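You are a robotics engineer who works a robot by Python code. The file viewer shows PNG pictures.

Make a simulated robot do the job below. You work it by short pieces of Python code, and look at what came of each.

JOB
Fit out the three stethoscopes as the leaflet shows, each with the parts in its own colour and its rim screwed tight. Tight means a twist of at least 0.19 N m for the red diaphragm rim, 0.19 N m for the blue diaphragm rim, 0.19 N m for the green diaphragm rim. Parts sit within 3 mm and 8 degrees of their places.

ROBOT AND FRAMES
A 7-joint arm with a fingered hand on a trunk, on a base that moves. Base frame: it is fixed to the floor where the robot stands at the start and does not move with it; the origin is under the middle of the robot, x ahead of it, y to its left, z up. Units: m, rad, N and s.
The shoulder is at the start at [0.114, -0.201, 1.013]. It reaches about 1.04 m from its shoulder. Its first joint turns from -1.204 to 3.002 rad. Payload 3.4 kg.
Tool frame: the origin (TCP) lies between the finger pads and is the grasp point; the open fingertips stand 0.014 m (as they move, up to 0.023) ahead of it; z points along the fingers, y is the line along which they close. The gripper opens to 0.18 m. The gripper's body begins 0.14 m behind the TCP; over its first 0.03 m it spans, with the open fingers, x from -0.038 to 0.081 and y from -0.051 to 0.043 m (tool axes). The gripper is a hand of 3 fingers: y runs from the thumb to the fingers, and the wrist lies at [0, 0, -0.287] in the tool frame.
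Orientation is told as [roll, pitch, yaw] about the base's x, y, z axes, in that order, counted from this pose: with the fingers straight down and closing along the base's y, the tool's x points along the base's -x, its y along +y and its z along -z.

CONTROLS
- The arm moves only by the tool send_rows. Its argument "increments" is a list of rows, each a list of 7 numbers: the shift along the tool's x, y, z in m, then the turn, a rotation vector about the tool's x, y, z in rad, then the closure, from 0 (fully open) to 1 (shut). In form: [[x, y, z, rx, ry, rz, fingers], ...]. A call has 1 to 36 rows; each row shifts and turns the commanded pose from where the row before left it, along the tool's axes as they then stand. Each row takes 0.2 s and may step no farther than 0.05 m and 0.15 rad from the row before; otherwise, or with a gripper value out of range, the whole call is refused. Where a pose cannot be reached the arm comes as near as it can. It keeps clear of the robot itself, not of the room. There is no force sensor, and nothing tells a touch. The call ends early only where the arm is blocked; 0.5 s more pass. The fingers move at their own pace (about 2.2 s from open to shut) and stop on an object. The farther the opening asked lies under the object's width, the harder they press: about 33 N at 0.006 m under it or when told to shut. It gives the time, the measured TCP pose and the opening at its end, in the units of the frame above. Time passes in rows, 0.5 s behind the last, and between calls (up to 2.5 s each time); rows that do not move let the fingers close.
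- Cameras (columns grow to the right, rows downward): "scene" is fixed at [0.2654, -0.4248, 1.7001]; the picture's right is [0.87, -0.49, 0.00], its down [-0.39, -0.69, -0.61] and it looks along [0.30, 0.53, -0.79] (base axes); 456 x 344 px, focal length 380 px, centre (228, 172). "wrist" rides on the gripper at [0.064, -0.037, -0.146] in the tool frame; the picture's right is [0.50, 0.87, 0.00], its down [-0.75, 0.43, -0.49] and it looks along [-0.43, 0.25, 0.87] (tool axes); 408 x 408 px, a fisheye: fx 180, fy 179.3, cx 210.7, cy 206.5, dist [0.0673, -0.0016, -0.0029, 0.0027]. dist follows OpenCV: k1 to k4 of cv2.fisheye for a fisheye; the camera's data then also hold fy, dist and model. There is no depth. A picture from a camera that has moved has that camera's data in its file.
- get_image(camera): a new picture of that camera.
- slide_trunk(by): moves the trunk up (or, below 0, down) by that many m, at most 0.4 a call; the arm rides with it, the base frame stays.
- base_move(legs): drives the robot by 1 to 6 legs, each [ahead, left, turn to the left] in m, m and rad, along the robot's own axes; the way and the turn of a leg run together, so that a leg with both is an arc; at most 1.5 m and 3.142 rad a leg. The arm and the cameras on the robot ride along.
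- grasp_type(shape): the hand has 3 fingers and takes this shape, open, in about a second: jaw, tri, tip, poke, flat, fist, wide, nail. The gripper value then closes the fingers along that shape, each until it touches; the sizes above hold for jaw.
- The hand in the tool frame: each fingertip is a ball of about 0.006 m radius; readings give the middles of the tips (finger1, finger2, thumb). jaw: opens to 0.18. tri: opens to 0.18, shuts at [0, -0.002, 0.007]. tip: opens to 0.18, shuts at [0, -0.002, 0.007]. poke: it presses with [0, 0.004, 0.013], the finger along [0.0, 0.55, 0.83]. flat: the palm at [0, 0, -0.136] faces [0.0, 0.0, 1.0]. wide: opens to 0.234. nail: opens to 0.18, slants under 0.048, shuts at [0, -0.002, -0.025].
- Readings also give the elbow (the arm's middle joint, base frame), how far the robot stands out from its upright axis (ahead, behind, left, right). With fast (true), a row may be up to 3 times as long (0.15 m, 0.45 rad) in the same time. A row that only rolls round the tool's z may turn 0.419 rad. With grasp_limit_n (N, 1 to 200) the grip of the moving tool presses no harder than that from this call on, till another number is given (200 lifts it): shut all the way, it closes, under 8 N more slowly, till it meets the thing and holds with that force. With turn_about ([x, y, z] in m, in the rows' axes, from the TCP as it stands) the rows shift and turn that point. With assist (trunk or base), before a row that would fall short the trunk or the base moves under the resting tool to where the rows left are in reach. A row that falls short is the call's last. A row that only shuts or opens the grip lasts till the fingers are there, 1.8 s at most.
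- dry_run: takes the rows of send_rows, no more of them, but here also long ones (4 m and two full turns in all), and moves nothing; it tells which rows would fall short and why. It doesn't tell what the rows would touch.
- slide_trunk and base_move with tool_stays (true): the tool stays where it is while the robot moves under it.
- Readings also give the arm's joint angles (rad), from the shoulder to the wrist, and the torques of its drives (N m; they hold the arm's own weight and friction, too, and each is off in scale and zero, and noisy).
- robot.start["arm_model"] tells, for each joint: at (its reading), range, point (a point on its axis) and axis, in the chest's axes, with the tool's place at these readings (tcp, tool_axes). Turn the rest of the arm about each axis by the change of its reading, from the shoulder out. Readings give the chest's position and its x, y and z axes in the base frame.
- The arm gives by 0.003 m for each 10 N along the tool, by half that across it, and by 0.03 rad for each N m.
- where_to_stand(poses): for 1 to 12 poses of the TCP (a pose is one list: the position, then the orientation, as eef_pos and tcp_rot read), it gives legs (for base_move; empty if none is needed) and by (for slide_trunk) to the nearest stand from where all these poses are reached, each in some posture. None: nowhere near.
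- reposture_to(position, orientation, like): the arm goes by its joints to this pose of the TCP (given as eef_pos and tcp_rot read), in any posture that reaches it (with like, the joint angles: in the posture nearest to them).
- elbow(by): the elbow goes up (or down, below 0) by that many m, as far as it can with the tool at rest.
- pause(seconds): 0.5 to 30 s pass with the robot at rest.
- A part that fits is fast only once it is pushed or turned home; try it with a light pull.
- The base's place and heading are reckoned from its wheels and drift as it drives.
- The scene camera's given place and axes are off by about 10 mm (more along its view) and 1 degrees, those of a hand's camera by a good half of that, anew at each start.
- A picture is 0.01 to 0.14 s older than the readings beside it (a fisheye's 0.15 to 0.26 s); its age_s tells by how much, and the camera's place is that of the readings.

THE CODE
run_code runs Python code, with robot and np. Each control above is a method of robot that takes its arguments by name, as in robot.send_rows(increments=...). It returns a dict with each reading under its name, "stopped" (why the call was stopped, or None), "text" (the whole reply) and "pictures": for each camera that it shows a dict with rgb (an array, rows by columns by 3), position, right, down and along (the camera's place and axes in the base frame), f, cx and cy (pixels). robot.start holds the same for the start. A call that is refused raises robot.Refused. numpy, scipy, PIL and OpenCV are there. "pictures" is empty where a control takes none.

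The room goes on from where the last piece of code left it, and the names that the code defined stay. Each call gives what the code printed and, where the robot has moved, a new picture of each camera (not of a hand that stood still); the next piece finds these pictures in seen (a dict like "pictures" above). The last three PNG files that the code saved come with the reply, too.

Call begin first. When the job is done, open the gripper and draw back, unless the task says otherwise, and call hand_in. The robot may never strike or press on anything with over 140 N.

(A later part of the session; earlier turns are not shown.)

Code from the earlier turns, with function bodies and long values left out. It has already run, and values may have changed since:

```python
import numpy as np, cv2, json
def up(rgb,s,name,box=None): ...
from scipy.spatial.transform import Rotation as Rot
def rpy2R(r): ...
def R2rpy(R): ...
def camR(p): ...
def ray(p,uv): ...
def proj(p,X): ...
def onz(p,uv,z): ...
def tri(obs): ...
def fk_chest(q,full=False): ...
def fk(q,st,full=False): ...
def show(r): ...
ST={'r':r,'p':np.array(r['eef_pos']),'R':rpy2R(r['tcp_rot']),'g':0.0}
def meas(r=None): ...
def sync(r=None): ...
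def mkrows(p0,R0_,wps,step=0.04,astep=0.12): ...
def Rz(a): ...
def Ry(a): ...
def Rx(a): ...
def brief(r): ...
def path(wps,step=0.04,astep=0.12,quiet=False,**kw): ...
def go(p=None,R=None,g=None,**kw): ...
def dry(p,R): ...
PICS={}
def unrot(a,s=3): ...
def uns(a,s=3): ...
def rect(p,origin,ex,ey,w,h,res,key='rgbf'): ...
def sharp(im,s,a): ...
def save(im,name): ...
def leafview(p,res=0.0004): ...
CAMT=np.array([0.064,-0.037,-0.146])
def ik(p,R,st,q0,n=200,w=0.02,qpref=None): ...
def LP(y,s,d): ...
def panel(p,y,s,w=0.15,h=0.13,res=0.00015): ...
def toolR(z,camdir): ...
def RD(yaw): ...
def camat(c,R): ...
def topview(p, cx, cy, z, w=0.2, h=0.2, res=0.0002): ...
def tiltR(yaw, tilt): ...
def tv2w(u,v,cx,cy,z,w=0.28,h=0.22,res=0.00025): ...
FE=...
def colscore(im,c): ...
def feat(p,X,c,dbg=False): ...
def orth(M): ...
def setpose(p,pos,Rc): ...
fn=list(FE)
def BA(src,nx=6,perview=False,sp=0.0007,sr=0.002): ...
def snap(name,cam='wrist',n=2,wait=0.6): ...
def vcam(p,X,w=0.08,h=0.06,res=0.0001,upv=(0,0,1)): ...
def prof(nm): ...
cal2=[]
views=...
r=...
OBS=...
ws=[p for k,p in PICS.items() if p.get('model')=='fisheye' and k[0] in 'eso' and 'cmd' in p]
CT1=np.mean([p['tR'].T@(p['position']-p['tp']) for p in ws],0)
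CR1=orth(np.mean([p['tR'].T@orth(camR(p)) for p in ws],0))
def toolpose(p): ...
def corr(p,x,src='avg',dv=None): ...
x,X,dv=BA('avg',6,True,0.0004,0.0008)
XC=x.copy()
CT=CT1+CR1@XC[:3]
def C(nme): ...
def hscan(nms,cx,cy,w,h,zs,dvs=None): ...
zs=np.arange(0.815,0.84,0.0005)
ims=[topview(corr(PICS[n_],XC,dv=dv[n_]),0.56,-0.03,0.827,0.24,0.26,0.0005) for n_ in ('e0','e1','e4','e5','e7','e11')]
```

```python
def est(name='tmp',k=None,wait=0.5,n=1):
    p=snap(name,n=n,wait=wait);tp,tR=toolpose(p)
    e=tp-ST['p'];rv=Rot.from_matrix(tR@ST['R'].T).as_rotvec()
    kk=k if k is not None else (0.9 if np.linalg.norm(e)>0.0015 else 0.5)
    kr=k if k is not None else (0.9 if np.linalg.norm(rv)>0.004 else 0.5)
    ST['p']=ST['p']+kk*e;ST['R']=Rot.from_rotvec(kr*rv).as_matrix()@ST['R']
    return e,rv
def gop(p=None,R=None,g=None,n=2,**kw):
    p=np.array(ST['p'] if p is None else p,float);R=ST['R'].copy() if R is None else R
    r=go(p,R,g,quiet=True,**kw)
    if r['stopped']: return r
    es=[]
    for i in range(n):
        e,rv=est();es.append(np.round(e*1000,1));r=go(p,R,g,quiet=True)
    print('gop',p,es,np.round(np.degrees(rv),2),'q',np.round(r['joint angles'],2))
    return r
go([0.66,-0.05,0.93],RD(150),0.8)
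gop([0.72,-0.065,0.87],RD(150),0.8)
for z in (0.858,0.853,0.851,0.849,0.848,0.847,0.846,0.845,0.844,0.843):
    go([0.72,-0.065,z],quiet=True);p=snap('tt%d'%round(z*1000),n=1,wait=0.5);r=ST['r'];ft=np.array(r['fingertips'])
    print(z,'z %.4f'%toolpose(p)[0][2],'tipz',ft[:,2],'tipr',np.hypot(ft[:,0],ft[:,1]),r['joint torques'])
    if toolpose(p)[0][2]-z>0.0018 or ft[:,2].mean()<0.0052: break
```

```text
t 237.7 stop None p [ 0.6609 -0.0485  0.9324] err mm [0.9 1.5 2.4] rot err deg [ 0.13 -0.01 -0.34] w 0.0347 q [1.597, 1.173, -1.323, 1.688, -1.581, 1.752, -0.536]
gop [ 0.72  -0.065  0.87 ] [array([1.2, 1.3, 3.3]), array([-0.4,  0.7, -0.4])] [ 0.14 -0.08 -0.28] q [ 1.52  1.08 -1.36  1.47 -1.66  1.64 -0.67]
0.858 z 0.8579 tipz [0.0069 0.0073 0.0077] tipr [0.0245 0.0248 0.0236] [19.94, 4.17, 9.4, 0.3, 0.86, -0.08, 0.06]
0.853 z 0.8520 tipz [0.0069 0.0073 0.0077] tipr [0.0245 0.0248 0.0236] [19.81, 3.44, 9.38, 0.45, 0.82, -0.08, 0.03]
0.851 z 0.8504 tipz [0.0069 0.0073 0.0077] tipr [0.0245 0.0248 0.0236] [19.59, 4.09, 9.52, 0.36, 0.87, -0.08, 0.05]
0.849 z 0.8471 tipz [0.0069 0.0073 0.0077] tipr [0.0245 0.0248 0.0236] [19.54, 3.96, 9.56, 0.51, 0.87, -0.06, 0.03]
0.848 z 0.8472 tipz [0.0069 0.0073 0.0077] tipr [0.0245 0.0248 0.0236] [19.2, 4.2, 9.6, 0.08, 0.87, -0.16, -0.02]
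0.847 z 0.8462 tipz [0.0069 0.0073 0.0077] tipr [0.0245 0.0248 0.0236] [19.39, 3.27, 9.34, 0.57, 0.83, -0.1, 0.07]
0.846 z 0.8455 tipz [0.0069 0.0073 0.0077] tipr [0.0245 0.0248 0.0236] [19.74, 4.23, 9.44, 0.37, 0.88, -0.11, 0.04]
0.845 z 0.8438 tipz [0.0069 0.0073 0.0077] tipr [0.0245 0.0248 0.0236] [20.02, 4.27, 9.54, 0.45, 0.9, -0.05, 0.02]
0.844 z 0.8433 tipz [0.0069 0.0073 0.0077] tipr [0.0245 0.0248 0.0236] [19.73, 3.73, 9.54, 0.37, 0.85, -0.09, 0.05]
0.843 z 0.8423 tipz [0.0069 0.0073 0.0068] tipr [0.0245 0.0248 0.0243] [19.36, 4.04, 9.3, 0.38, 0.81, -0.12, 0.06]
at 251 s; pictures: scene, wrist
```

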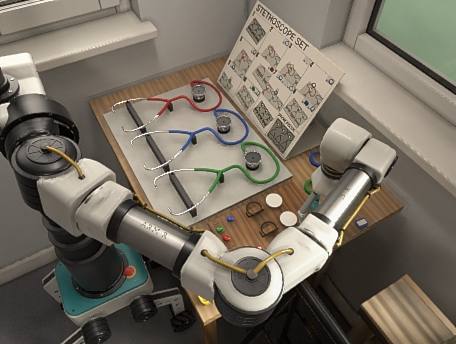

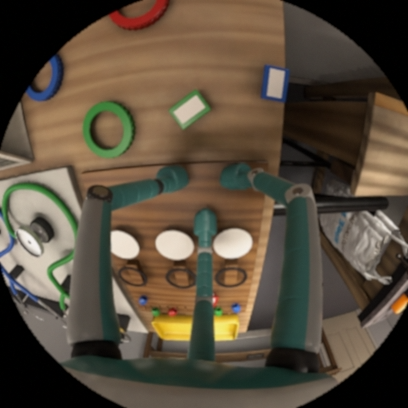

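```python
for z in (0.842,0.841,0.840,0.839):
    go([0.72,-0.065,z],quiet=True);p=snap('tt%d'%round(z*1000),n=1,wait=0.5);r=ST['r'];ft=np.array(r['fingertips'])
    print(z,'z %.4f'%toolpose(p)[0][2],'tipz',ft[:,2],'tipr',np.hypot(ft[:,0],ft[:,1]),r['joint torques'])
    if toolpose(p)[0][2]-z>0.0018 or ft[:,2].mean()<0.0052: break
ims=[cv2.resize(PICS[k]['rgbf'][150:250,145:265],None,fx=5,fy=5,interpolation=cv2.INTER_CUBIC) for k in ('tt858','tt845','tt842','tt%d'%round(z*1000))]
save(np.vstack([np.hstack(ims[:2]),np.hstack(ims[2:])]),'l1.png')
go([0.72,-0.065,0.88])
```

```text
0.842 z 0.8416 tipz [0.0069 0.0066 0.007 ] tipr [0.0245 0.0249 0.0252] [18.64, 3.07, 8.68, 0.12, 0.62, -0.36, 0.03]
0.841 z 0.8421 tipz [0.0069 0.0075 0.007 ] tipr [0.0245 0.0243 0.0252] [17.47, 2.74, 7.76, 0.03, 0.49, -0.59, 0.02]
0.84 z 0.8417 tipz [0.0069 0.0067 0.007 ] tipr [0.0245 0.0245 0.0252] [16.86, 2.65, 7.35, 0.32, 0.46, -0.74, 0.08]
0.839 z 0.8418 tipz [0.0069 0.0073 0.007 ] tipr [0.0245 0.024  0.0252] [16.46, 3.1, 7.17, -0.25, 0.19, -0.66, 0.05]
t 256.4 stop None p [ 0.7219 -0.0643  0.8794] err mm [ 1.9  0.7 -0.6] rot err deg [-0.21 -0.14  0.11] w 0.0375 q [1.525, 1.07, -1.34, 1.47, -1.662, 1.667, -0.665]
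at 256 s; pictures: scene, wrist, l1.png
```

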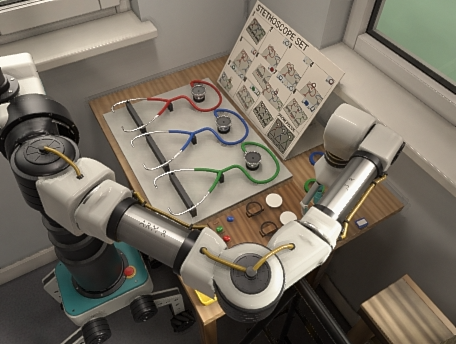

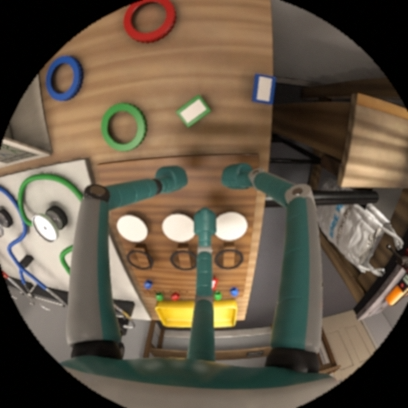

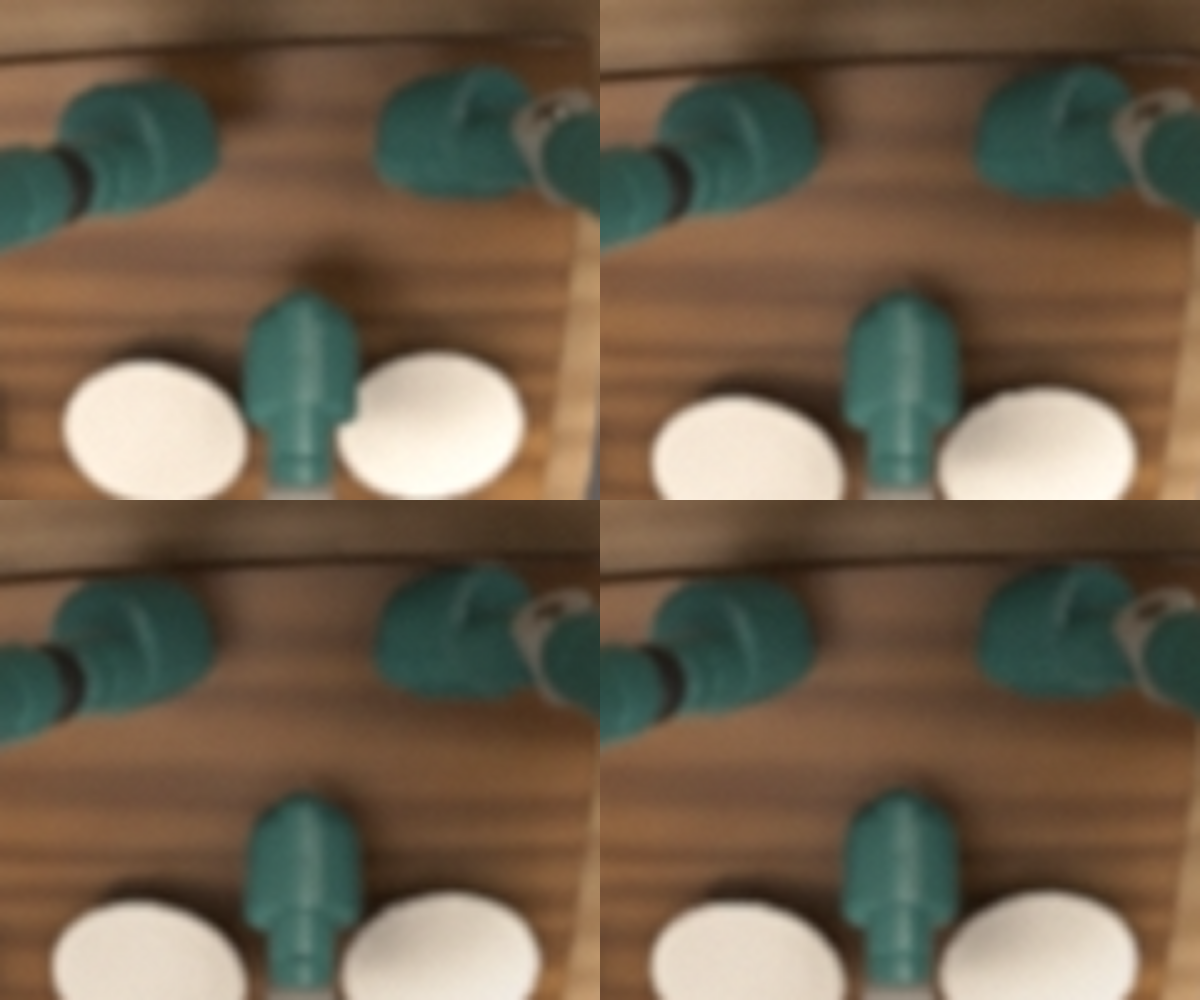

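```python
go([0.64,0.05,0.97],RD(150),0.5)
CP={'g':np.array([0.666,0.173,0.86]),'b':np.array([0.662,0.34,0.86]),'r':np.array([0.657,0.51,0.86])}
for c in 'gbr':
    ims=[]
    for i,(yaw,d) in enumerate(((150,[-0.03,0,0.065]),(60,[-0.02,0.0,0.065]),(-20,[-0.04,0,0.075]),(90,[-0.06,0.02,0.065]),(230,[-0.02,0,0.065]))):
        r=go(CP[c]+np.array(d),RD(yaw),0.5,quiet=True);p=snap('h%s%d'%(c,i),wait=0.9)
        ims.append(sharp(topview(C(p),CP[c][0],CP[c][1],0.86,0.07,0.07,0.00022),5,1))
    save(np.hstack(ims),'l%s.png'%c);brief(r)
```

```text
t 257.9 stop None p [0.6415 0.0495 0.9693] err mm [ 1.5 -0.5 -0.7] rot err deg [-0.21 -0.14  0.11] w 0.0901 q [1.653, 1.018, -1.293, 1.805, -1.529, 1.833, -0.262]
t 277.5 stop None p [0.6467 0.1729 0.9241] err mm [ 0.7 -0.1 -0.9] rot err deg [-0.35 -0.15  0.17] w 0.0901 q [1.604, 0.754, -1.346, 1.801, -1.59, 1.761, -1.41]
t 301.9 stop None p [0.6406 0.3369 0.9228] err mm [-1.4 -3.1 -2.2] rot err deg [-0.12  0.03  0.05] w 0.0901 q [1.901, 0.354, -1.773, 1.628, -1.358, 1.445, -1.21]
t 324.0 stop None p [0.6362 0.5089 0.9208] err mm [-0.8 -1.1 -4.2] rot err deg [-0.09  0.07 -0.23] w 0.0901 q [1.883, -0.082, -1.803, 1.241, -1.276, 1.414, -1.171]
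at 325 s; pictures: scene, wrist, lg.png, lb.png, lr.png
```

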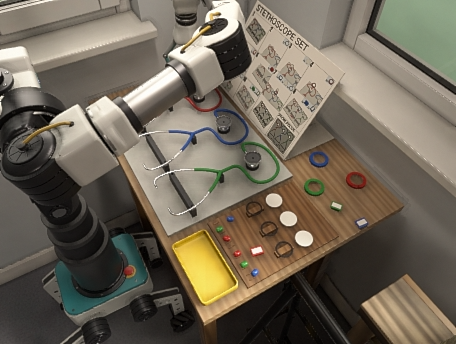

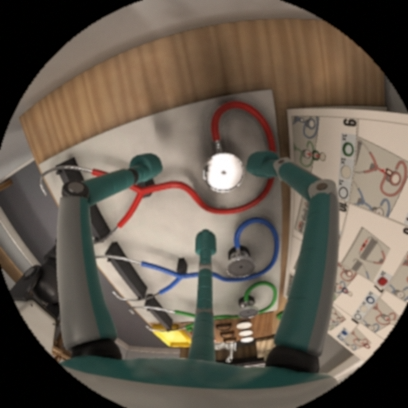

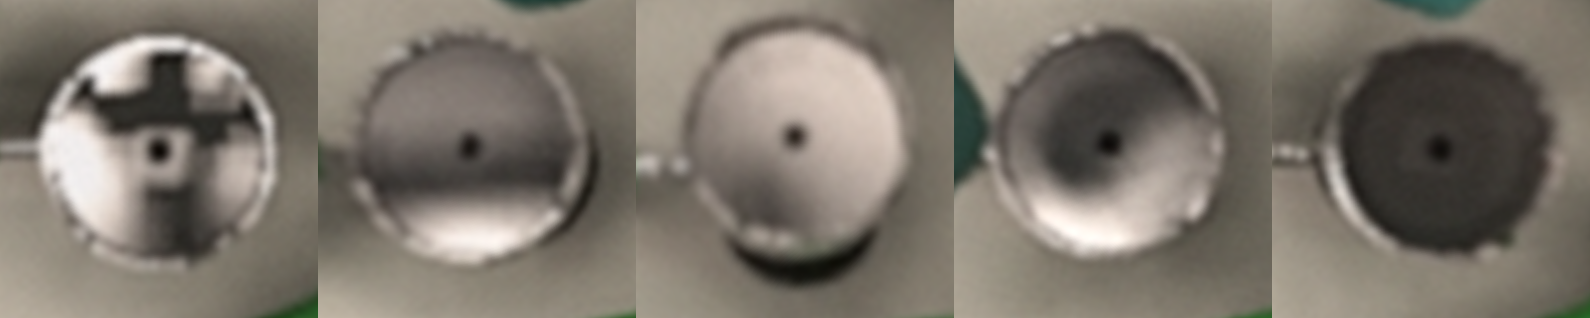

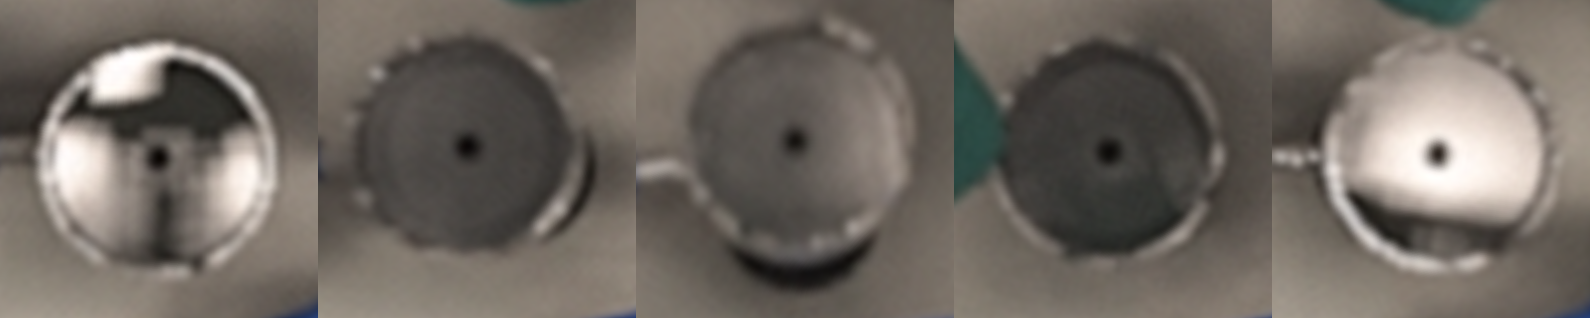

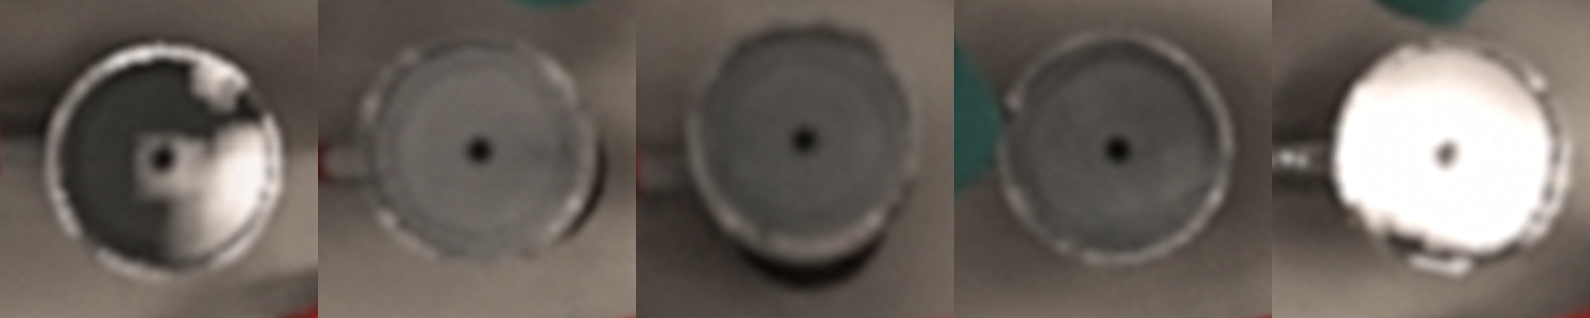

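```python
def hole(p,X,rad=0.009):
    res=0.0002;w=0.03
    im=topview(p,X[0],X[1],X[2],w,w,res).mean(2);im=np.log(im+5)
    f=cv2.GaussianBlur(im,(0,0),6)-cv2.GaussianBlur(im,(0,0),14);n=f.shape[0]
    yy,xx=np.mgrid[:n,:n];f2=np.where(np.hypot(xx-n/2,yy-n/2)*res<rad,f,0)
    v,u=np.unravel_index(f2.argmin(),f.shape);wgt=np.clip(f[v,u]*0.5-f,0,None)*(np.hypot(xx-u,yy-v)<20)
    u=(wgt*xx).sum()/wgt.sum();v=(wgt*yy).sum()/wgt.sum()
    return np.array([X[0]+w/2-(v+.5)*res,X[1]+w/2-(u+.5)*res,X[2]])
for c in 'gbr':
    nms=['h%s%d'%(c,i) for i in range(5)]+(['o1','o2'] if c=='g' else [])
    for it in range(2):
        ob=[(C(n_),proj(C(n_),hole(C(n_),CP[c]))) for n_ in nms]
        CP[c],e=tri(ob)
    print(c,CP[c],np.array(e).tolist())
print(CP['r']-CP['b'],CP['b']-CP['g'])
def ringfit(cs,X0,r0,dark=True):
    a=np.linspace(0,2*np.pi,90,endpoint=False)
    gs=[cv2.GaussianBlur(c['rgbf'][...,0],(0,0),0.7) for c in cs]
    from scipy.ndimage import map_coordinates
    from scipy.optimize import minimize
    def cost(z):
        P=np.c_[z[0]+z[3]*np.cos(a),z[1]+z[3]*np.sin(a),np.full(90,z[2])]/1000;s=0
        for c,g in zip(cs,gs):
            uv=proj(c,P);s+=map_coordinates(g,[uv[:,1],uv[:,0]],order=1).mean()
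        return s/len(cs)
    s=minimize(cost,np.r_[np.array(X0)*1000,r0*1000],method='Powell',options={'xtol':0.01,'ftol':1e-6});return s.x/1000,s.fun
cs=[corr(PICS[n_],XC,dv=dv[n_]) for n_ in ('e0','e4','e5','e7','e9','e11')]
GK=[]
for y in (0.038,-0.032,-0.098):
    z,f=ringfit(cs,[0.596,y,0.841],0.019);print(z,f);GK.append(z[:3])
def draw_circle(im,X,r,cx,cy,w,h,res,col=(255,255,0)):
    u=(cy+w/2-X[1])/res-.5;v=(cx+h/2-X[0])/res-.5
    cv2.circle(im,(int(u*16),int(v*16)),int(r/res*16),col,1,cv2.LINE_AA,4)
im=np.clip(sharp(topview(C('p2'),0.62,-0.03,0.840,0.2,0.13,0.00015),7,1.2),0,255).astype(np.uint8).copy()
for g_ in GK: draw_circle(im,g_,0.021,0.62,-0.03,0.2,0.13,0.00015)
save(im,'l1.png')
```

```text
g [0.6684 0.1729 0.8645] [[0.1, 0.1], [-0.4, -0.1], [0.0, -0.1], [0.3, 0.1], [0.2, -0.3], [-1.4, -0.4], [1.2, 0.3]]
b [0.6632 0.34   0.8651] [[0.0, -0.1], [0.6, -0.2], [0.1, 0.0], [-0.4, 0.1], [0.2, 0.2]]
r [0.6582 0.5081 0.8648] [[0.8, -0.2], [0.0, 0.3], [0.3, -0.2], [-0.1, 0.3], [0.2, 0.1]]
[-0.0051  0.1682 -0.0003] [-0.0052  0.1671  0.0006]
[0.5945 0.0381 0.8407 0.0194] 78.81011
[ 0.5964 -0.032   0.8406  0.0192] 69.03473
[ 0.5981 -0.098   0.8405  0.0192] 68.46558
at 325 s; pictures: l1.png
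```

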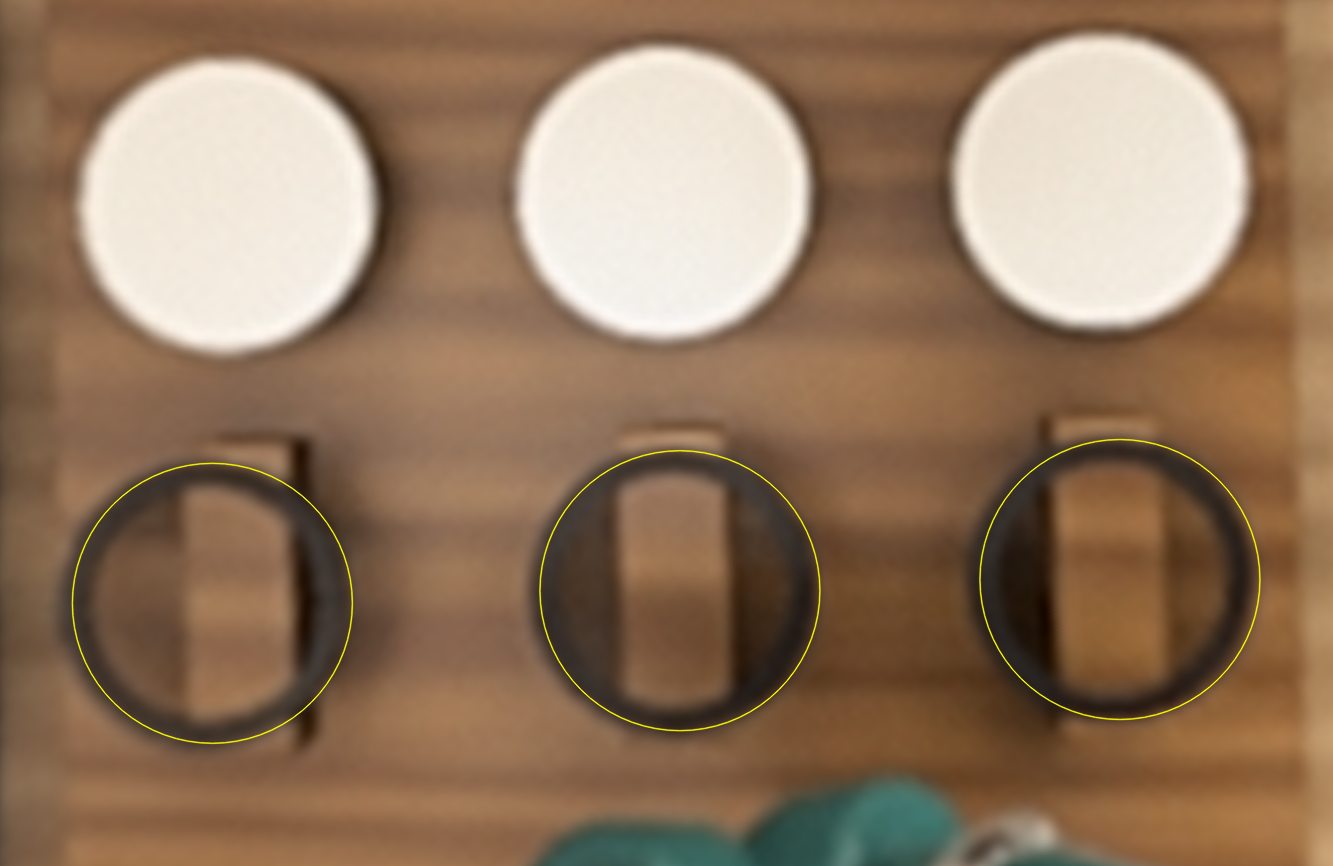

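```python
BY=np.radians(1.76);BX=np.array([np.cos(BY),np.sin(BY),0]);BYv=np.array([-np.sin(BY),np.cos(BY),0])
def tubecentre(cs,X0,axis,col,L=0.006,span=0.014):
    # silhouette mid-plane in every view -> intersect; returns point on tube axis
    axis=np.array(axis,float);X=np.array(X0,float);e1=np.cross(axis,[0,0,1]);e1/=np.linalg.norm(e1);e2=np.cross(e1,axis)
    for it in range(3):
        A=[];b=[];ws=[]
        for c in cs:
            d=X-c['position'];n=np.cross(axis,d);n/=np.linalg.norm(n);res=0.0001
            im=rect(c,X-n*span-axis*L/2,n,axis,2*span,L,res).mean(0);s=colscore(im,col)
            if col=='r': s=(im[:,0]-im[:,1])/(im.sum(1)+30)
            lo=np.median(np.r_[s[:20],s[-20:]]);hi=s.max()
            if hi-lo<0.15: continue
            idx=np.where(s>(hi+lo)/2)[0];off=(idx[0]+idx[-1]+1)/2*res-span;ws.append((idx[-1]-idx[0]+1)*res)
            A.append([n@e1,n@e2]);b.append(off)
        A=np.array(A);b=np.array(b);sol=np.linalg.lstsq(A,b,rcond=None)[0];X=X+sol[0]*e1+sol[1]*e2
    return X,np.round((b-A@sol)*1000,1),np.round(np.array(ws)*1000,1)
for c in 'gbr':
    cs=[C('h%s%d'%(c,i)) for i in (0,2,4)]
    print(c,'stem',tubecentre(cs,CP[c]+BYv*0.042+[0,0,-0.012],BYv,c))
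    cs=[C(n_) for n_ in ('s1'+c,'s2'+c,'h%s1'%c,'h%s3'%c,'h%s4'%c,'h%s2'%c)]
    for dx in (0.075,0.085):
        X_,e,w=tubecentre(cs,CP[c]-BX*dx+[0,0,-0.012],BX,c);print(c,dx,X_,(X_-CP[c])@BYv,e,w)
p=C('o2');save(sharp(vcam(p,CP['g']-BX*0.09+[0,0,-0.02],0.12,0.07),8,1.2),'l1.png')
```

```text
g stem (array([0.6674, 0.2148, 0.8518]), array([-0.4, -0.2,  0.5]), array([7.1, 8. , 7.8]))
g 0.075 [0.5935 0.1703 0.866 ] -0.0002676289620969545 [-0.3 -0.8  0.2  0.4  0.2  0.3] [7.5 7.4 7.6 7.1 7.5 7.4]
g 0.085 [0.5835 0.17   0.8653] -0.00026665823760333986 [-0.3 -0.8  0.5  0.1  0.4] [8.  7.5 6.9 7.4 7.8]
b stem (array([0.6621, 0.3819, 0.8526]), array([-0.2, -0.1,  0.3]), array([7.8, 7.8, 8.1]))
b 0.075 [0.5883 0.3377 0.8666] 7.758996310670882e-05 [-0.2 -0.   0.1  0.   0.1 -0.1] [7.4 7.6 7.3 7.9 7.7 8. ]
b 0.085 [0.5783 0.3374 0.8654] 4.704682560934713e-05 [-0.2  0.1  0.   0.  -0. ] [8.1 7.8 7.7 7.4 7.8]
r stem (array([0.657 , 0.5501, 0.8537]), array([-0.4, -0.2,  0.5]), array([8.2, 8. , 8.2]))
r 0.075 [0.5832 0.5061 0.8681] 0.0002243156308801087 [ 0.8 -0.9  0.5 -0.4  0.2 -0.2] [7.4 7.4 6.  8.1 7.3 7.8]
r 0.085 [0.5732 0.5066 0.8752] 0.001024598896719338 [-0.  -1.7  4.  -3.   2.  -1. ] [ 8.6  7.5 12.4  8.3  7.9  7.9]
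at 325 s; pictures: l1.png
```

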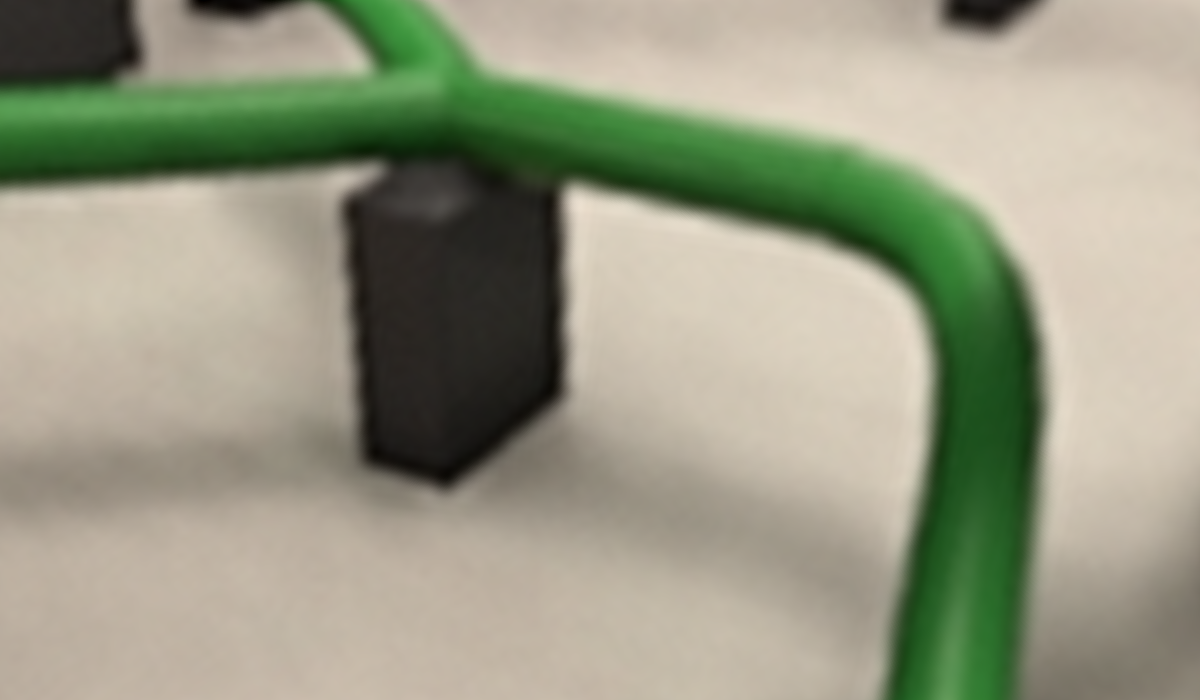

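```python
def tips(r=None):
    r=r or ST['r'];ft=np.array(r['fingertips']);return 'w %.4f r %s z %s'%(r['gripper_width'],np.round(1000*np.hypot(ft[:,0],ft[:,1]),1),np.round(1000*ft[:,2],1))
def grip(g,lim=None,extra=0):
    kw={} if lim is None else {'grasp_limit_n':lim}
    r=robot.send_rows(increments=[[0,0,0,0,0,0,float(g)]]*(1+extra),**kw);ST['r']=r;ST['g']=g
    if r['stopped']: print(r['text'])
    return r
gop(CP['r']+[0,0,0.035],RD(120),0.67,n=3)
for z in (0.877,0.875,0.873,0.871,0.869):
    gop([CP['r'][0],CP['r'][1],z],n=1)
    r=grip(0.80,3);p=snap('pf%d'%round(z*1000),wait=1.0);print(z,toolpose(p)[0],tips(),ST['r']['joint torques'])
    grip(0.67)
go(CP['r']+[0,0,0.035])
ims=[cv2.resize(PICS['pf%d'%k]['rgbf'][140:260,135:275],None,fx=4,fy=4,interpolation=cv2.INTER_CUBIC) for k in (877,873,869)]
save(np.hstack(ims),'l1.png')
```

```text
gop [0.6582 0.5081 0.8998] [array([-0.9, -2.7, -4. ]), array([0.3, 0.7, 0.1]), array([0.9, 1.2, 0.2])] [ 0.18 -0.05  0.36] q [ 1.9  -0.12 -1.96  1.18 -1.17  1.29  0.66]
gop [0.6582 0.5081 0.877 ] [array([-0.2, -0.9, -1.6])] [ 0.04 -0.4  -0.22] q [ 1.86 -0.13 -1.98  1.16 -1.18  1.28  0.65]
0.877 [0.6573 0.5084 0.8775] w 0.0458 r [28.6 28.6 29.9] z [6.8 6.4 6.3] [24.39, 3.36, 7.67, -3.64, 0.8, -0.04, 0.03]
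gop [0.6582 0.5081 0.875 ] [array([-0.1,  0.1, -0. ])] [-0.12  0.33  0.38] q [ 1.86 -0.13 -1.98  1.16 -1.19  1.27  0.66]
0.875 [0.6573 0.5088 0.8756] w 0.0475 r [29.1 28.6 29.5] z [7.2 6.2 6.8] [24.32, 3.25, 7.97, -3.31, 0.99, -0.02, 0.04]
gop [0.6582 0.5081 0.873 ] [array([-0.7, -0.7,  0.6])] [ 0.2  -0.19 -0.25] q [ 1.86 -0.13 -1.98  1.16 -1.19  1.27  0.66]
0.873 [0.6571 0.5076 0.8736] w 0.0469 r [27.7 28.5 30.1] z [6.7 7.3 6.5] [24.43, 3.51, 7.79, -3.63, 0.83, -0.04, 0.03]
gop [0.6582 0.5081 0.871 ] [array([-0.6, -0.4, -1. ])] [-0.23  0.1  -0.15] q [ 1.85 -0.13 -1.99  1.16 -1.19  1.26  0.65]
0.871 [0.6577 0.5075 0.8707] w 0.0484 r [29.3 28.8 28.9] z [7.2 6.6 6.5] [24.5, 4.01, 7.73, -3.86, 0.55, -0.01, 0.05]
gop [0.6582 0.5081 0.869 ] [array([-0.7,  0.1,  0.1])] [ 0.32 -0.04  0.3 ] q [ 1.85 -0.13 -1.99  1.16 -1.19  1.26  0.66]
0.869 [0.658  0.5082 0.869 ] w 0.0463 r [30.2 30.  29. ] z [7.2 6.8 6.8] [24.83, 3.75, 8.17, -3.35, 0.83, 0.05, 0.05]
t 356.3 stop None p [0.6587 0.507  0.9011] err mm [ 0.5 -1.1  1.3] rot err deg [-0.06  0.23 -0.14] w 0.0595 q [1.894, -0.119, -1.957, 1.162, -1.168, 1.307, 0.653]
at 356 s; pictures: scene, wrist, l1.png
```

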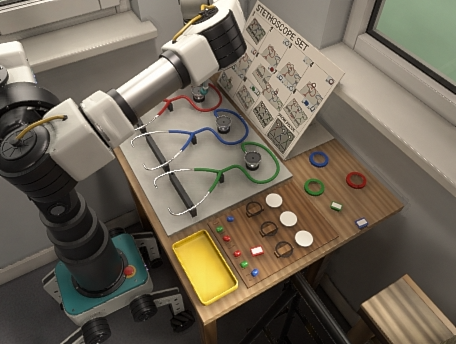

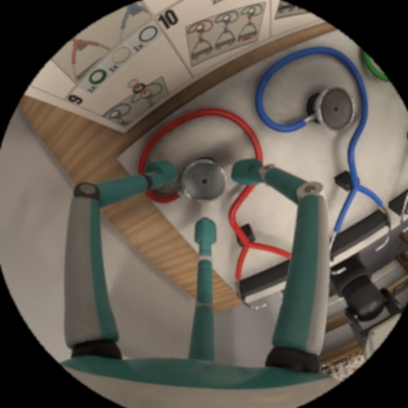

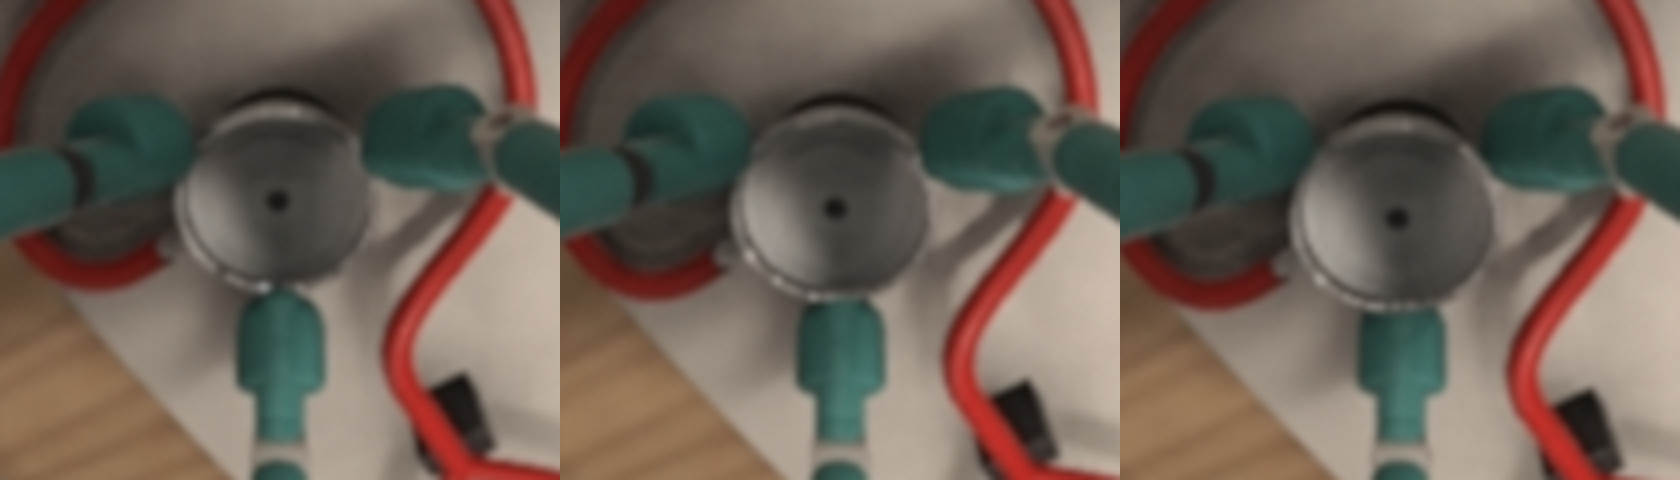

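```python
def aim(p,X,rads=(),w=0.1,res=0.00016):
    im=np.clip(sharp(topview(p,X[0],X[1],X[2],w,w,res),6,0.8),0,255).astype(np.uint8).copy()
    for r_ in rads: draw_circle(im,X,r_,X[0],X[1],w,w,res)
    n=im.shape[0];cv2.drawMarker(im,(n//2,n//2),(255,255,0),cv2.MARKER_CROSS,14,1)
    return im
path([(CP['r']+[0,0,0.07],RD(120),0.71),([0.60,0.06,0.935],RD(150),0.71)])
gop(GK[0]+[-0.0012,0,0.04],RD(150),0.71,n=3)
p=C(snap('g1a'));z,f=ringfit([p],GK[0],0.0193);print(z,p['P'])
save(aim(p,GK[0],[0.0214]),'l1.png')
```

```text
t 360.2 stop None p [0.5976 0.0585 0.9354] err mm [-2.4 -1.5  0.4] rot err deg [ 0.02 -0.08 -0.52] w 0.0507 q [2.091, 1.059, -2.019, 1.958, -1.4, 1.442, -0.206]
gop [0.5933 0.0381 0.8807] [array([-1. , -0.2,  1.9]), array([0.4, 0.8, 0.9]), array([ 0.4, -0.8, -0.7])] [0.12 0.01 0.13] q [ 2.02  1.11 -2.05  1.97 -1.48  1.38 -0.24]
[0.5954 0.0381 0.8417 0.0193] [0.5937 0.0381 0.8814]
at 365 s; pictures: scene, wrist, l1.png
```

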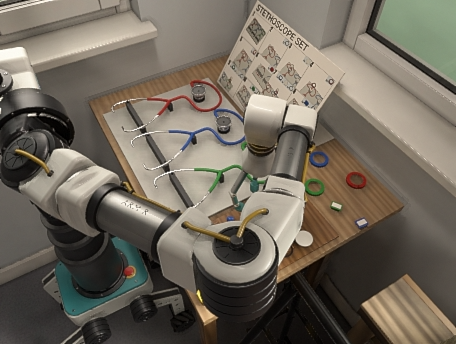

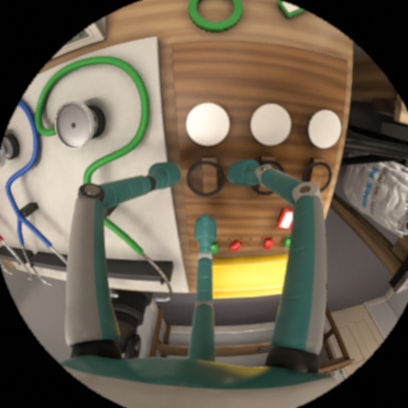

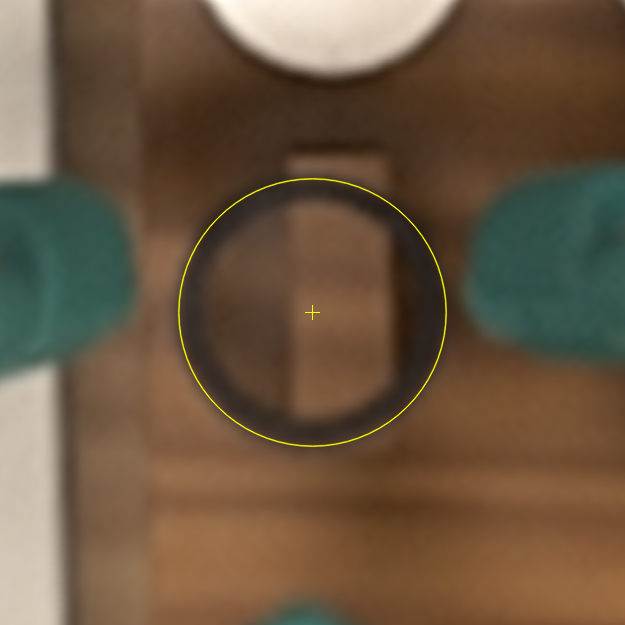

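```python
def crop(p,s=4,box=(130,130,280,260)): return sharp(cv2.resize(p['rgbf'][box[1]:box[3],box[0]:box[2]],None,fx=s,fy=s,interpolation=cv2.INTER_CUBIC),s,0.8)
T=np.array([0.5938,0.0381,0.849])
go(T+[0,0,0.012],step=0.01,quiet=True)
gop(T,step=0.006,n=1);a=snap('g1b')
grip(0.85,3);b=snap('g1c',wait=1.0);print(tips())
go(T+[0,0,0.025],step=0.005);c=snap('g1d');print(tips())
save(np.hstack([crop(a),crop(b),crop(c)]),'l1.png')
```

```text
gop [0.5938 0.0381 0.849 ] [array([0.7, 0.7, 1.2])] [0.14 0.01 0.1 ] q [ 1.97  1.12 -2.04  1.97 -1.52  1.34 -0.24]
w 0.0362 r [19.2 27.2 23.1] z [5.8 6.8 6.6]
t 372.4 stop None p [0.5942 0.0374 0.8746] err mm [ 0.4 -0.7  0.6] rot err deg [0.21 0.01 0.06] w 0.0275 q [2.007, 1.126, -2.016, 1.979, -1.491, 1.395, -0.241]
w 0.0275 r [19.4 20.2 20.3] z [7.4 5.9 7.5]
at 373 s; pictures: scene, wrist, l1.png
```

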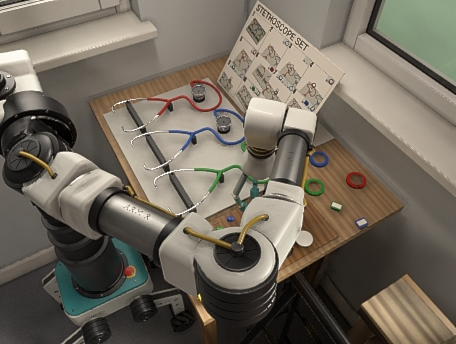

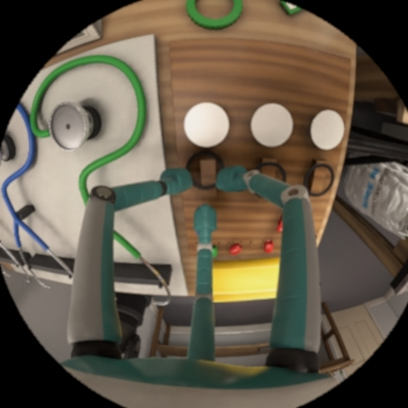

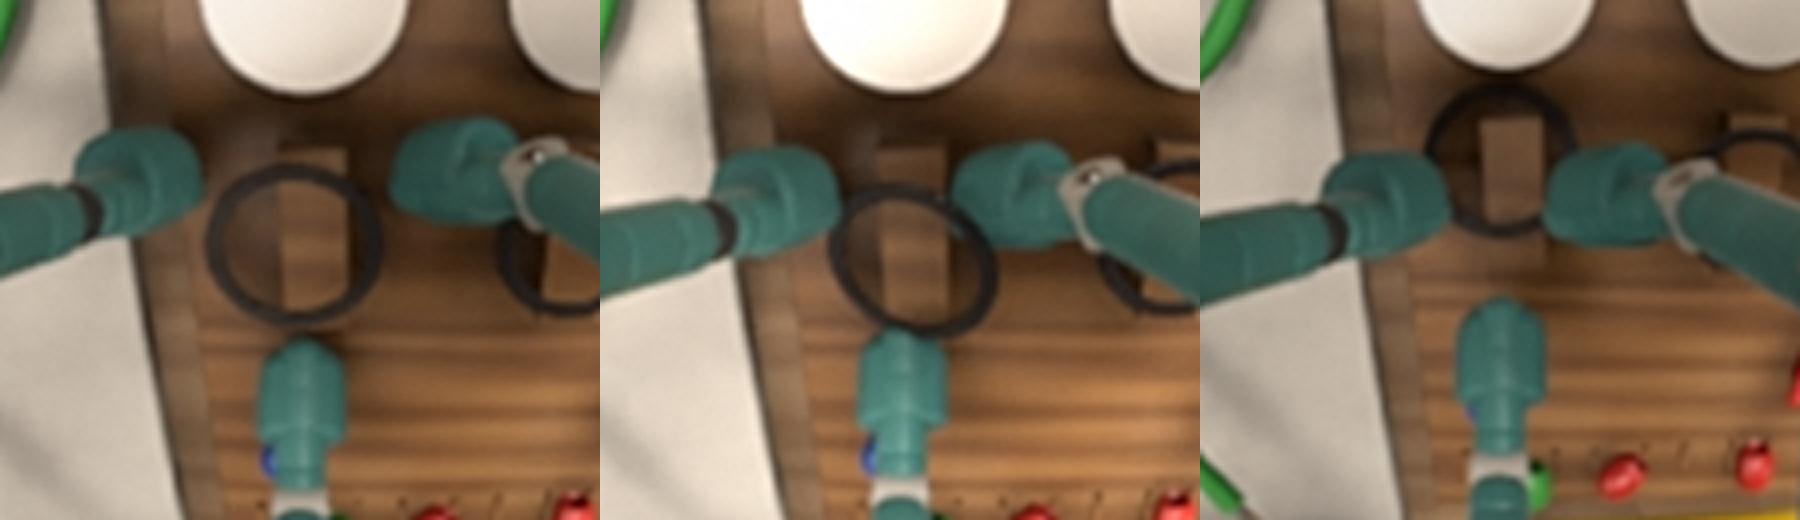

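```python
grip(0.6)
p=C(snap('g1e'))
def circfit(p,X0,r,chan=0,tilt=True,n0=(0,0),mask=None):
    from scipy.ndimage import map_coordinates
    from scipy.optimize import minimize
    a=np.linspace(0,2*np.pi,120,endpoint=False);g=cv2.GaussianBlur(p['rgbf'].max(2),(0,0),0.6)
    def pts(z,rr):
        Rr=Rot.from_rotvec([z[3]/20,z[4]/20,0]).as_matrix() if tilt else np.eye(3)
        return z[:3]/1000+np.c_[rr*np.cos(a),rr*np.sin(a),0*a]@Rr.T
    def cost(z):
        s=0
        for rr,wt in ((r,1),(r-0.0035,-.5),(r+0.0035,-.5)):
            uv=proj(p,pts(z,rr));s+=wt*np.log(map_coordinates(g,[uv[:,1],uv[:,0]],order=1)+10).mean()
        return s
    s=minimize(cost,np.r_[np.array(X0)*1000,n0[0]*20,n0[1]*20],method='Powell',options={'xtol':0.01,'ftol':1e-7})
    return s.x[:3]/1000,s.x[3:]/20,s.fun,pts(s.x,r)
X_,t_,f_,pp=circfit(p,GK[0]+[0.002,0,0],0.0193);print(X_,np.degrees(t_),f_)
b=C('g1c')
for n0 in ((-0.3,-0.2),(0.3,0.2)):
    X2,t2,f2,pp=circfit(b,GK[0]+[0,0,0.004],0.0193,n0=n0);print(b['R'].T@(X2-b['P']),X2,np.degrees(t2),f2)
    for az in (60,180,300): print(az,(pp[az//3]-b['P'])*1000)
save(np.hstack([aim(p,GK[0],[0.0214]),cv2.resize(crop(b,6),None,fx=625/780,fy=625/780)[:625]]),'l1.png')
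```

```text
[0.5875 0.0401 0.8327] [-25.0671  -1.3521] -0.029070616
[-0.      0.0032  0.0024] [0.5927 0.0349 0.8456] [-20.7532  -6.7774] -0.42768836
60 [ 8.3146 13.0969 -7.2401]
180 [-20.7891  -3.1468  -4.6736]
300 [  7.607  -18.1652   4.5772]
[-0.0001  0.0032  0.0026] [0.5926 0.0349 0.8455] [-20.6281  -6.7869] -0.42768478
60 [ 8.2534 13.0906 -7.3159]
180 [-20.8481  -3.1633  -4.7891]
300 [  7.5491 -18.1973   4.4332]
at 375 s; pictures: scene, wrist, l1.png
```

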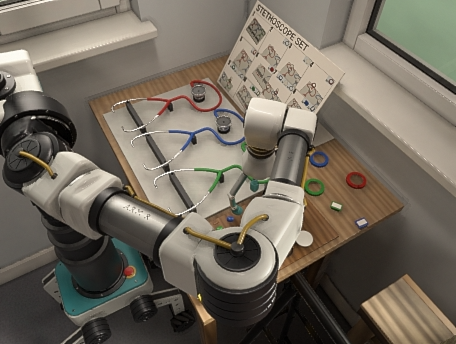

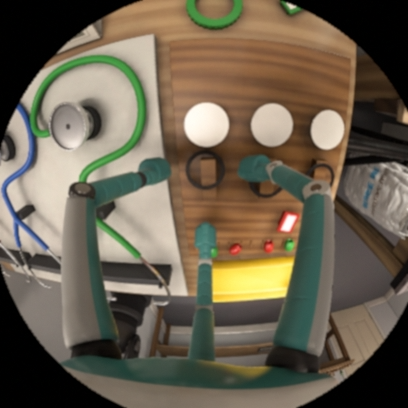

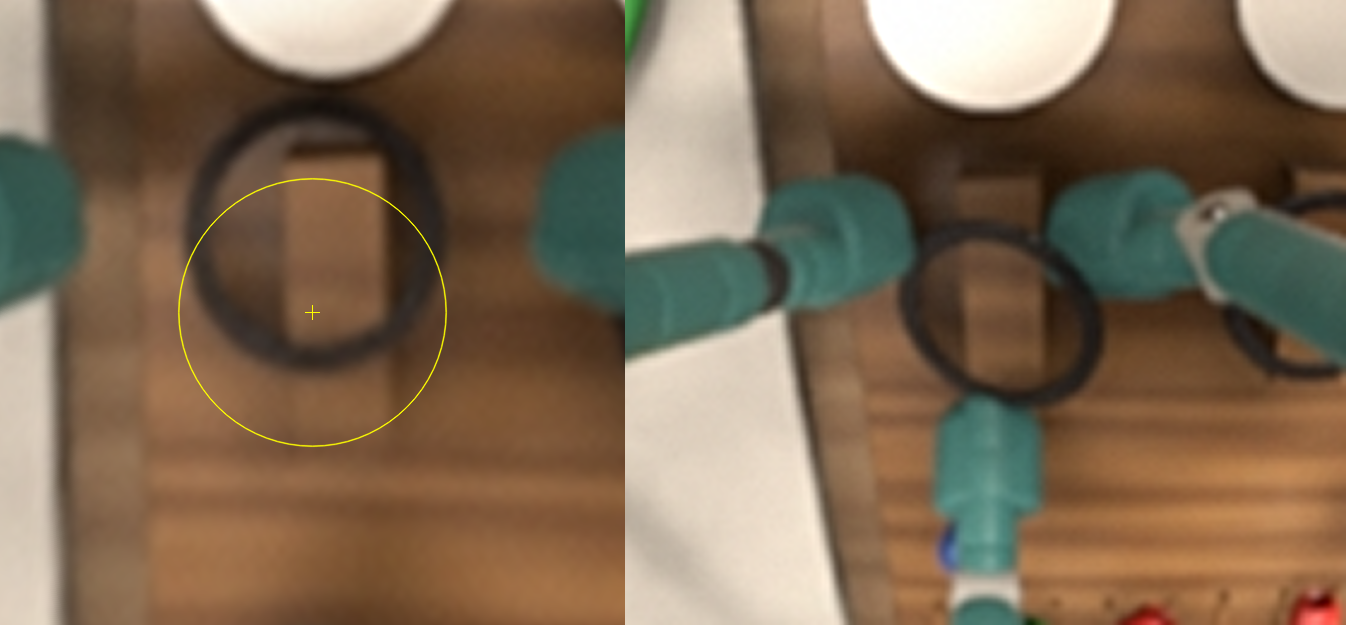

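```python
def fmask(p):
    im=p['rgbf'];s=(im[...,1]+im[...,2]-2*im[...,0])/(im.sum(2)+30);ok=np.clip(1.5-np.abs(im[...,1]-im[...,2])/(im[...,1]+10)/0.25,0,1)
    return np.clip(s/0.3,0,1)*ok
from scipy.ndimage import map_coordinates
def linkpos(p):
    # sub-pixel position of the two bright/dark joint rings and the far finger's band, by template match against a reference
    out=[]
    g=p['rgbf'].mean(2).astype(np.float32)
    for (x0,y0,x1,y1) in ((84,184,112,206),(290,180,320,204),(198,248,212,272)):
        t=PICS['pf873']['rgbf'].mean(2).astype(np.float32)[y0:y1,x0:x1]
        A=cv2.resize(g[y0-6:y1+6,x0-6:x1+6],None,fx=8,fy=8,interpolation=cv2.INTER_CUBIC);B=cv2.resize(t,None,fx=8,fy=8,interpolation=cv2.INTER_CUBIC)
        m=cv2.matchTemplate(A,B,cv2.TM_CCOEFF_NORMED);v,u=np.unravel_index(m.argmax(),m.shape);out.append((u/8-6,v/8-6))
    return out
for k in (877,875,873,871,869):
    p=PICS['pf%d'%k];s=fmask(p)
    l=s[168:178,160:200].mean(0);r_=s[168:178,215:250].mean(0)
    print(k,'thumb edge',round(160+np.clip((l-l[-8:].mean())/(l[:8].mean()-l[-8:].mean()),0,1).sum(),2),'f1 edge',round(250-np.clip((r_-r_[:6].mean())/(r_[-8:].mean()-r_[:6].mean()),0,1).sum(),2),linkpos(p))
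p=C('g1e')
for n0 in ((0,0.3),(0,0)):
    X_,t_,f_,pp=circfit(p,GK[0]+[0.012,0,-0.004],0.0193,n0=n0);print(X_,np.degrees(t_),f_)
```

```text
877 thumb edge 181.92 f1 edge 227.3 [(np.float64(0.5), np.float64(0.0)), (np.float64(0.0), np.float64(0.0)), (np.float64(-0.125), np.float64(-0.125))]
875 thumb edge 181.75 f1 edge 227.2 [(np.float64(-0.25), np.float64(0.0)), (np.float64(0.125), np.float64(-0.125)), (np.float64(0.0), np.float64(0.25))]
873 thumb edge 181.47 f1 edge 226.79 [(np.float64(0.0), np.float64(0.0)), (np.float64(0.0), np.float64(0.0)), (np.float64(0.0), np.float64(0.0))]
871 thumb edge 181.79 f1 edge 227.47 [(np.float64(-0.875), np.float64(-0.125)), (np.float64(1.375), np.float64(-0.5)), (np.float64(0.125), np.float64(0.375))]
869 thumb edge 182.21 f1 edge 227.14 [(np.float64(0.5), np.float64(0.0)), (np.float64(0.25), np.float64(0.0)), (np.float64(0.25), np.float64(0.0))]
[0.6081 0.0383 0.8413] [-15.5115  13.1137] -0.41459632
[0.6081 0.0383 0.8413] [-15.4738  13.2248] -0.41459537
at 375 s; pictures: none, as the robot has not moved
```

```python
go([0.60,0.05,0.92],RD(150),0.67,quiet=True)
gop(CP['g']+[0,0,0.04],RD(120),0.67,n=3)
def edges(p):
    s=fmask(p);l=s[168:180,165:202].mean(0);r_=s[168:180,208:245].mean(0)
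    a=165+np.clip((l-l[-4:].mean())/(l[:6].mean()-l[-4:].mean()),0,1).sum();b=245-np.clip((r_-r_[:4].mean())/(r_[-6:].mean()-r_[:4].mean()),0,1).sum()
    return round(b-a,2)
for z in (0.881,0.880,0.879,0.878,0.876,0.873,0.870,0.867):
    gop([CP['g'][0],CP['g'][1],z],n=1)
    r=grip(0.79,2);p=snap('pg%d'%round(z*1000),wait=1.0);print('  ',z,toolpose(p)[0],tips(),edges(p),ST['r']['joint torques'])
    grip(0.67)
go(CP['g']+[0,0,0.04])
ims=[crop(PICS['pg%d'%k]) for k in (881,879,876)];ims2=[crop(PICS['pg%d'%k]) for k in (873,870,867)]
save(np.vstack([np.hstack(ims),np.hstack(ims2)]),'l1.png')
```

```text
gop [0.6684 0.1729 0.9045] [array([ 0.9, -1. , -0.5]), array([ 0.6,  0.4, -0.7]), array([0.4, 0.6, 0. ])] [ 0.45 -0.27 -0.07] q [ 1.96  0.71 -1.93  1.72 -1.37  1.38  0.43]
gop [0.6684 0.1729 0.881 ] [array([ 0.1, -0.4,  0.3])] [-0.02  0.1   0.02] q [ 1.93  0.71 -1.94  1.72 -1.4   1.35  0.43]
   0.881 [0.6675 0.1728 0.8821] w 0.0401 r [24.2 23.5 25.1] z [5.9 5.7 6.9] 39.12 [21.01, -0.44, 8.26, -1.99, 0.57, -0.13, 0.07]
gop [0.6684 0.1729 0.88  ] [array([-1.8, -1.7, -0.3])] [ 0.02  0.09 -0.01] q [ 1.92  0.7  -1.94  1.72 -1.4   1.35  0.44]
   0.88 [0.6689 0.1732 0.8805] w 0.0436 r [27.5 26.4 27.6] z [7.3 7.2 6.7] 43.87 [21.34, -1.53, 9.03, -1.91, 0.68, -0.49, 0.01]
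gop [0.6684 0.1729 0.879 ] [array([0.5, 0.8, 0.5])] [0.06 0.1  0.01] q [ 1.92  0.7  -1.94  1.72 -1.4   1.35  0.44]
   0.879 [0.6682 0.174  0.8807] w 0.0437 r [28.3 27.6 28.2] z [7.  6.4 7.1] 44.62 [21.22, -1.4, 8.69, -1.79, 0.67, -0.47, 0.03]
gop [0.6684 0.1729 0.878 ] [array([0.4, 0.7, 1.6])] [-0.03  0.12 -0.  ] q [ 1.92  0.7  -1.94  1.73 -1.41  1.35  0.44]
   0.878 [0.6685 0.1739 0.8776] w 0.0464 r [31.2 27.8 28.8] z [6.7 6.7 6.7] 47.41 [22.26, -0.52, 8.94, -2.04, 0.69, -0.11, 0.06]
gop [0.6684 0.1729 0.876 ] [array([-0.1,  0.4, -0.5])] [-0.25 -0.24 -0.03] q [ 1.92  0.71 -1.94  1.72 -1.41  1.35  0.44]
   0.876 [0.6686 0.173  0.8754] w 0.0460 r [30.  28.9 28.5] z [6.9 7.3 7. ] 46.62 [22.38, -0.8, 9.16, -1.67, 0.87, -0.15, 0.06]
gop [0.6684 0.1729 0.873 ] [array([-0. , -0. , -0.6])] [0.11 0.17 0.02] q [ 1.91  0.7  -1.94  1.72 -1.41  1.34  0.44]
   0.873 [0.6682 0.1726 0.8728] w 0.0453 r [29.2 28.8 29.6] z [6.7 6.3 7.6] 46.84 [22.34, -1.05, 9.58, -1.13, 1.24, 0.04, 0.07]
gop [0.6684 0.1729 0.87  ] [array([ 0.1, -0.3,  0.4])] [-0.05 -0.14 -0.12] q [ 1.91  0.7  -1.95  1.73 -1.42  1.34  0.44]
   0.87 [0.6684 0.1726 0.8701] w 0.0441 r [29.6 28.7 27.5] z [8.2 6.5 6.5] 46.02 [21.69, -0.23, 8.85, -1.23, 1.14, 0.19, 0.02]
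gop [0.6684 0.1729 0.867 ] [array([0.1, 0.2, 0.3])] [-0.12 -0.05 -0.06] q [ 1.9   0.7  -1.95  1.73 -1.43  1.33  0.44]
   0.867 [0.6672 0.1727 0.8661] w 0.0436 r [27.6 26.5 27.8] z [6.7 6.6 6.5] 44.94 [23.05, 0.0, 9.75, -1.68, 0.88, -0.05, 0.03]
t 419.1 stop None p [0.6672 0.1726 0.9036] err mm [-1.2 -0.3 -0.9] rot err deg [-0.04 -0.16 -0.08] w 0.0587 q [2.009, 0.71, -1.953, 1.738, -1.351, 1.379, 0.433]
at 419 s; pictures: scene, wrist, l1.png
```

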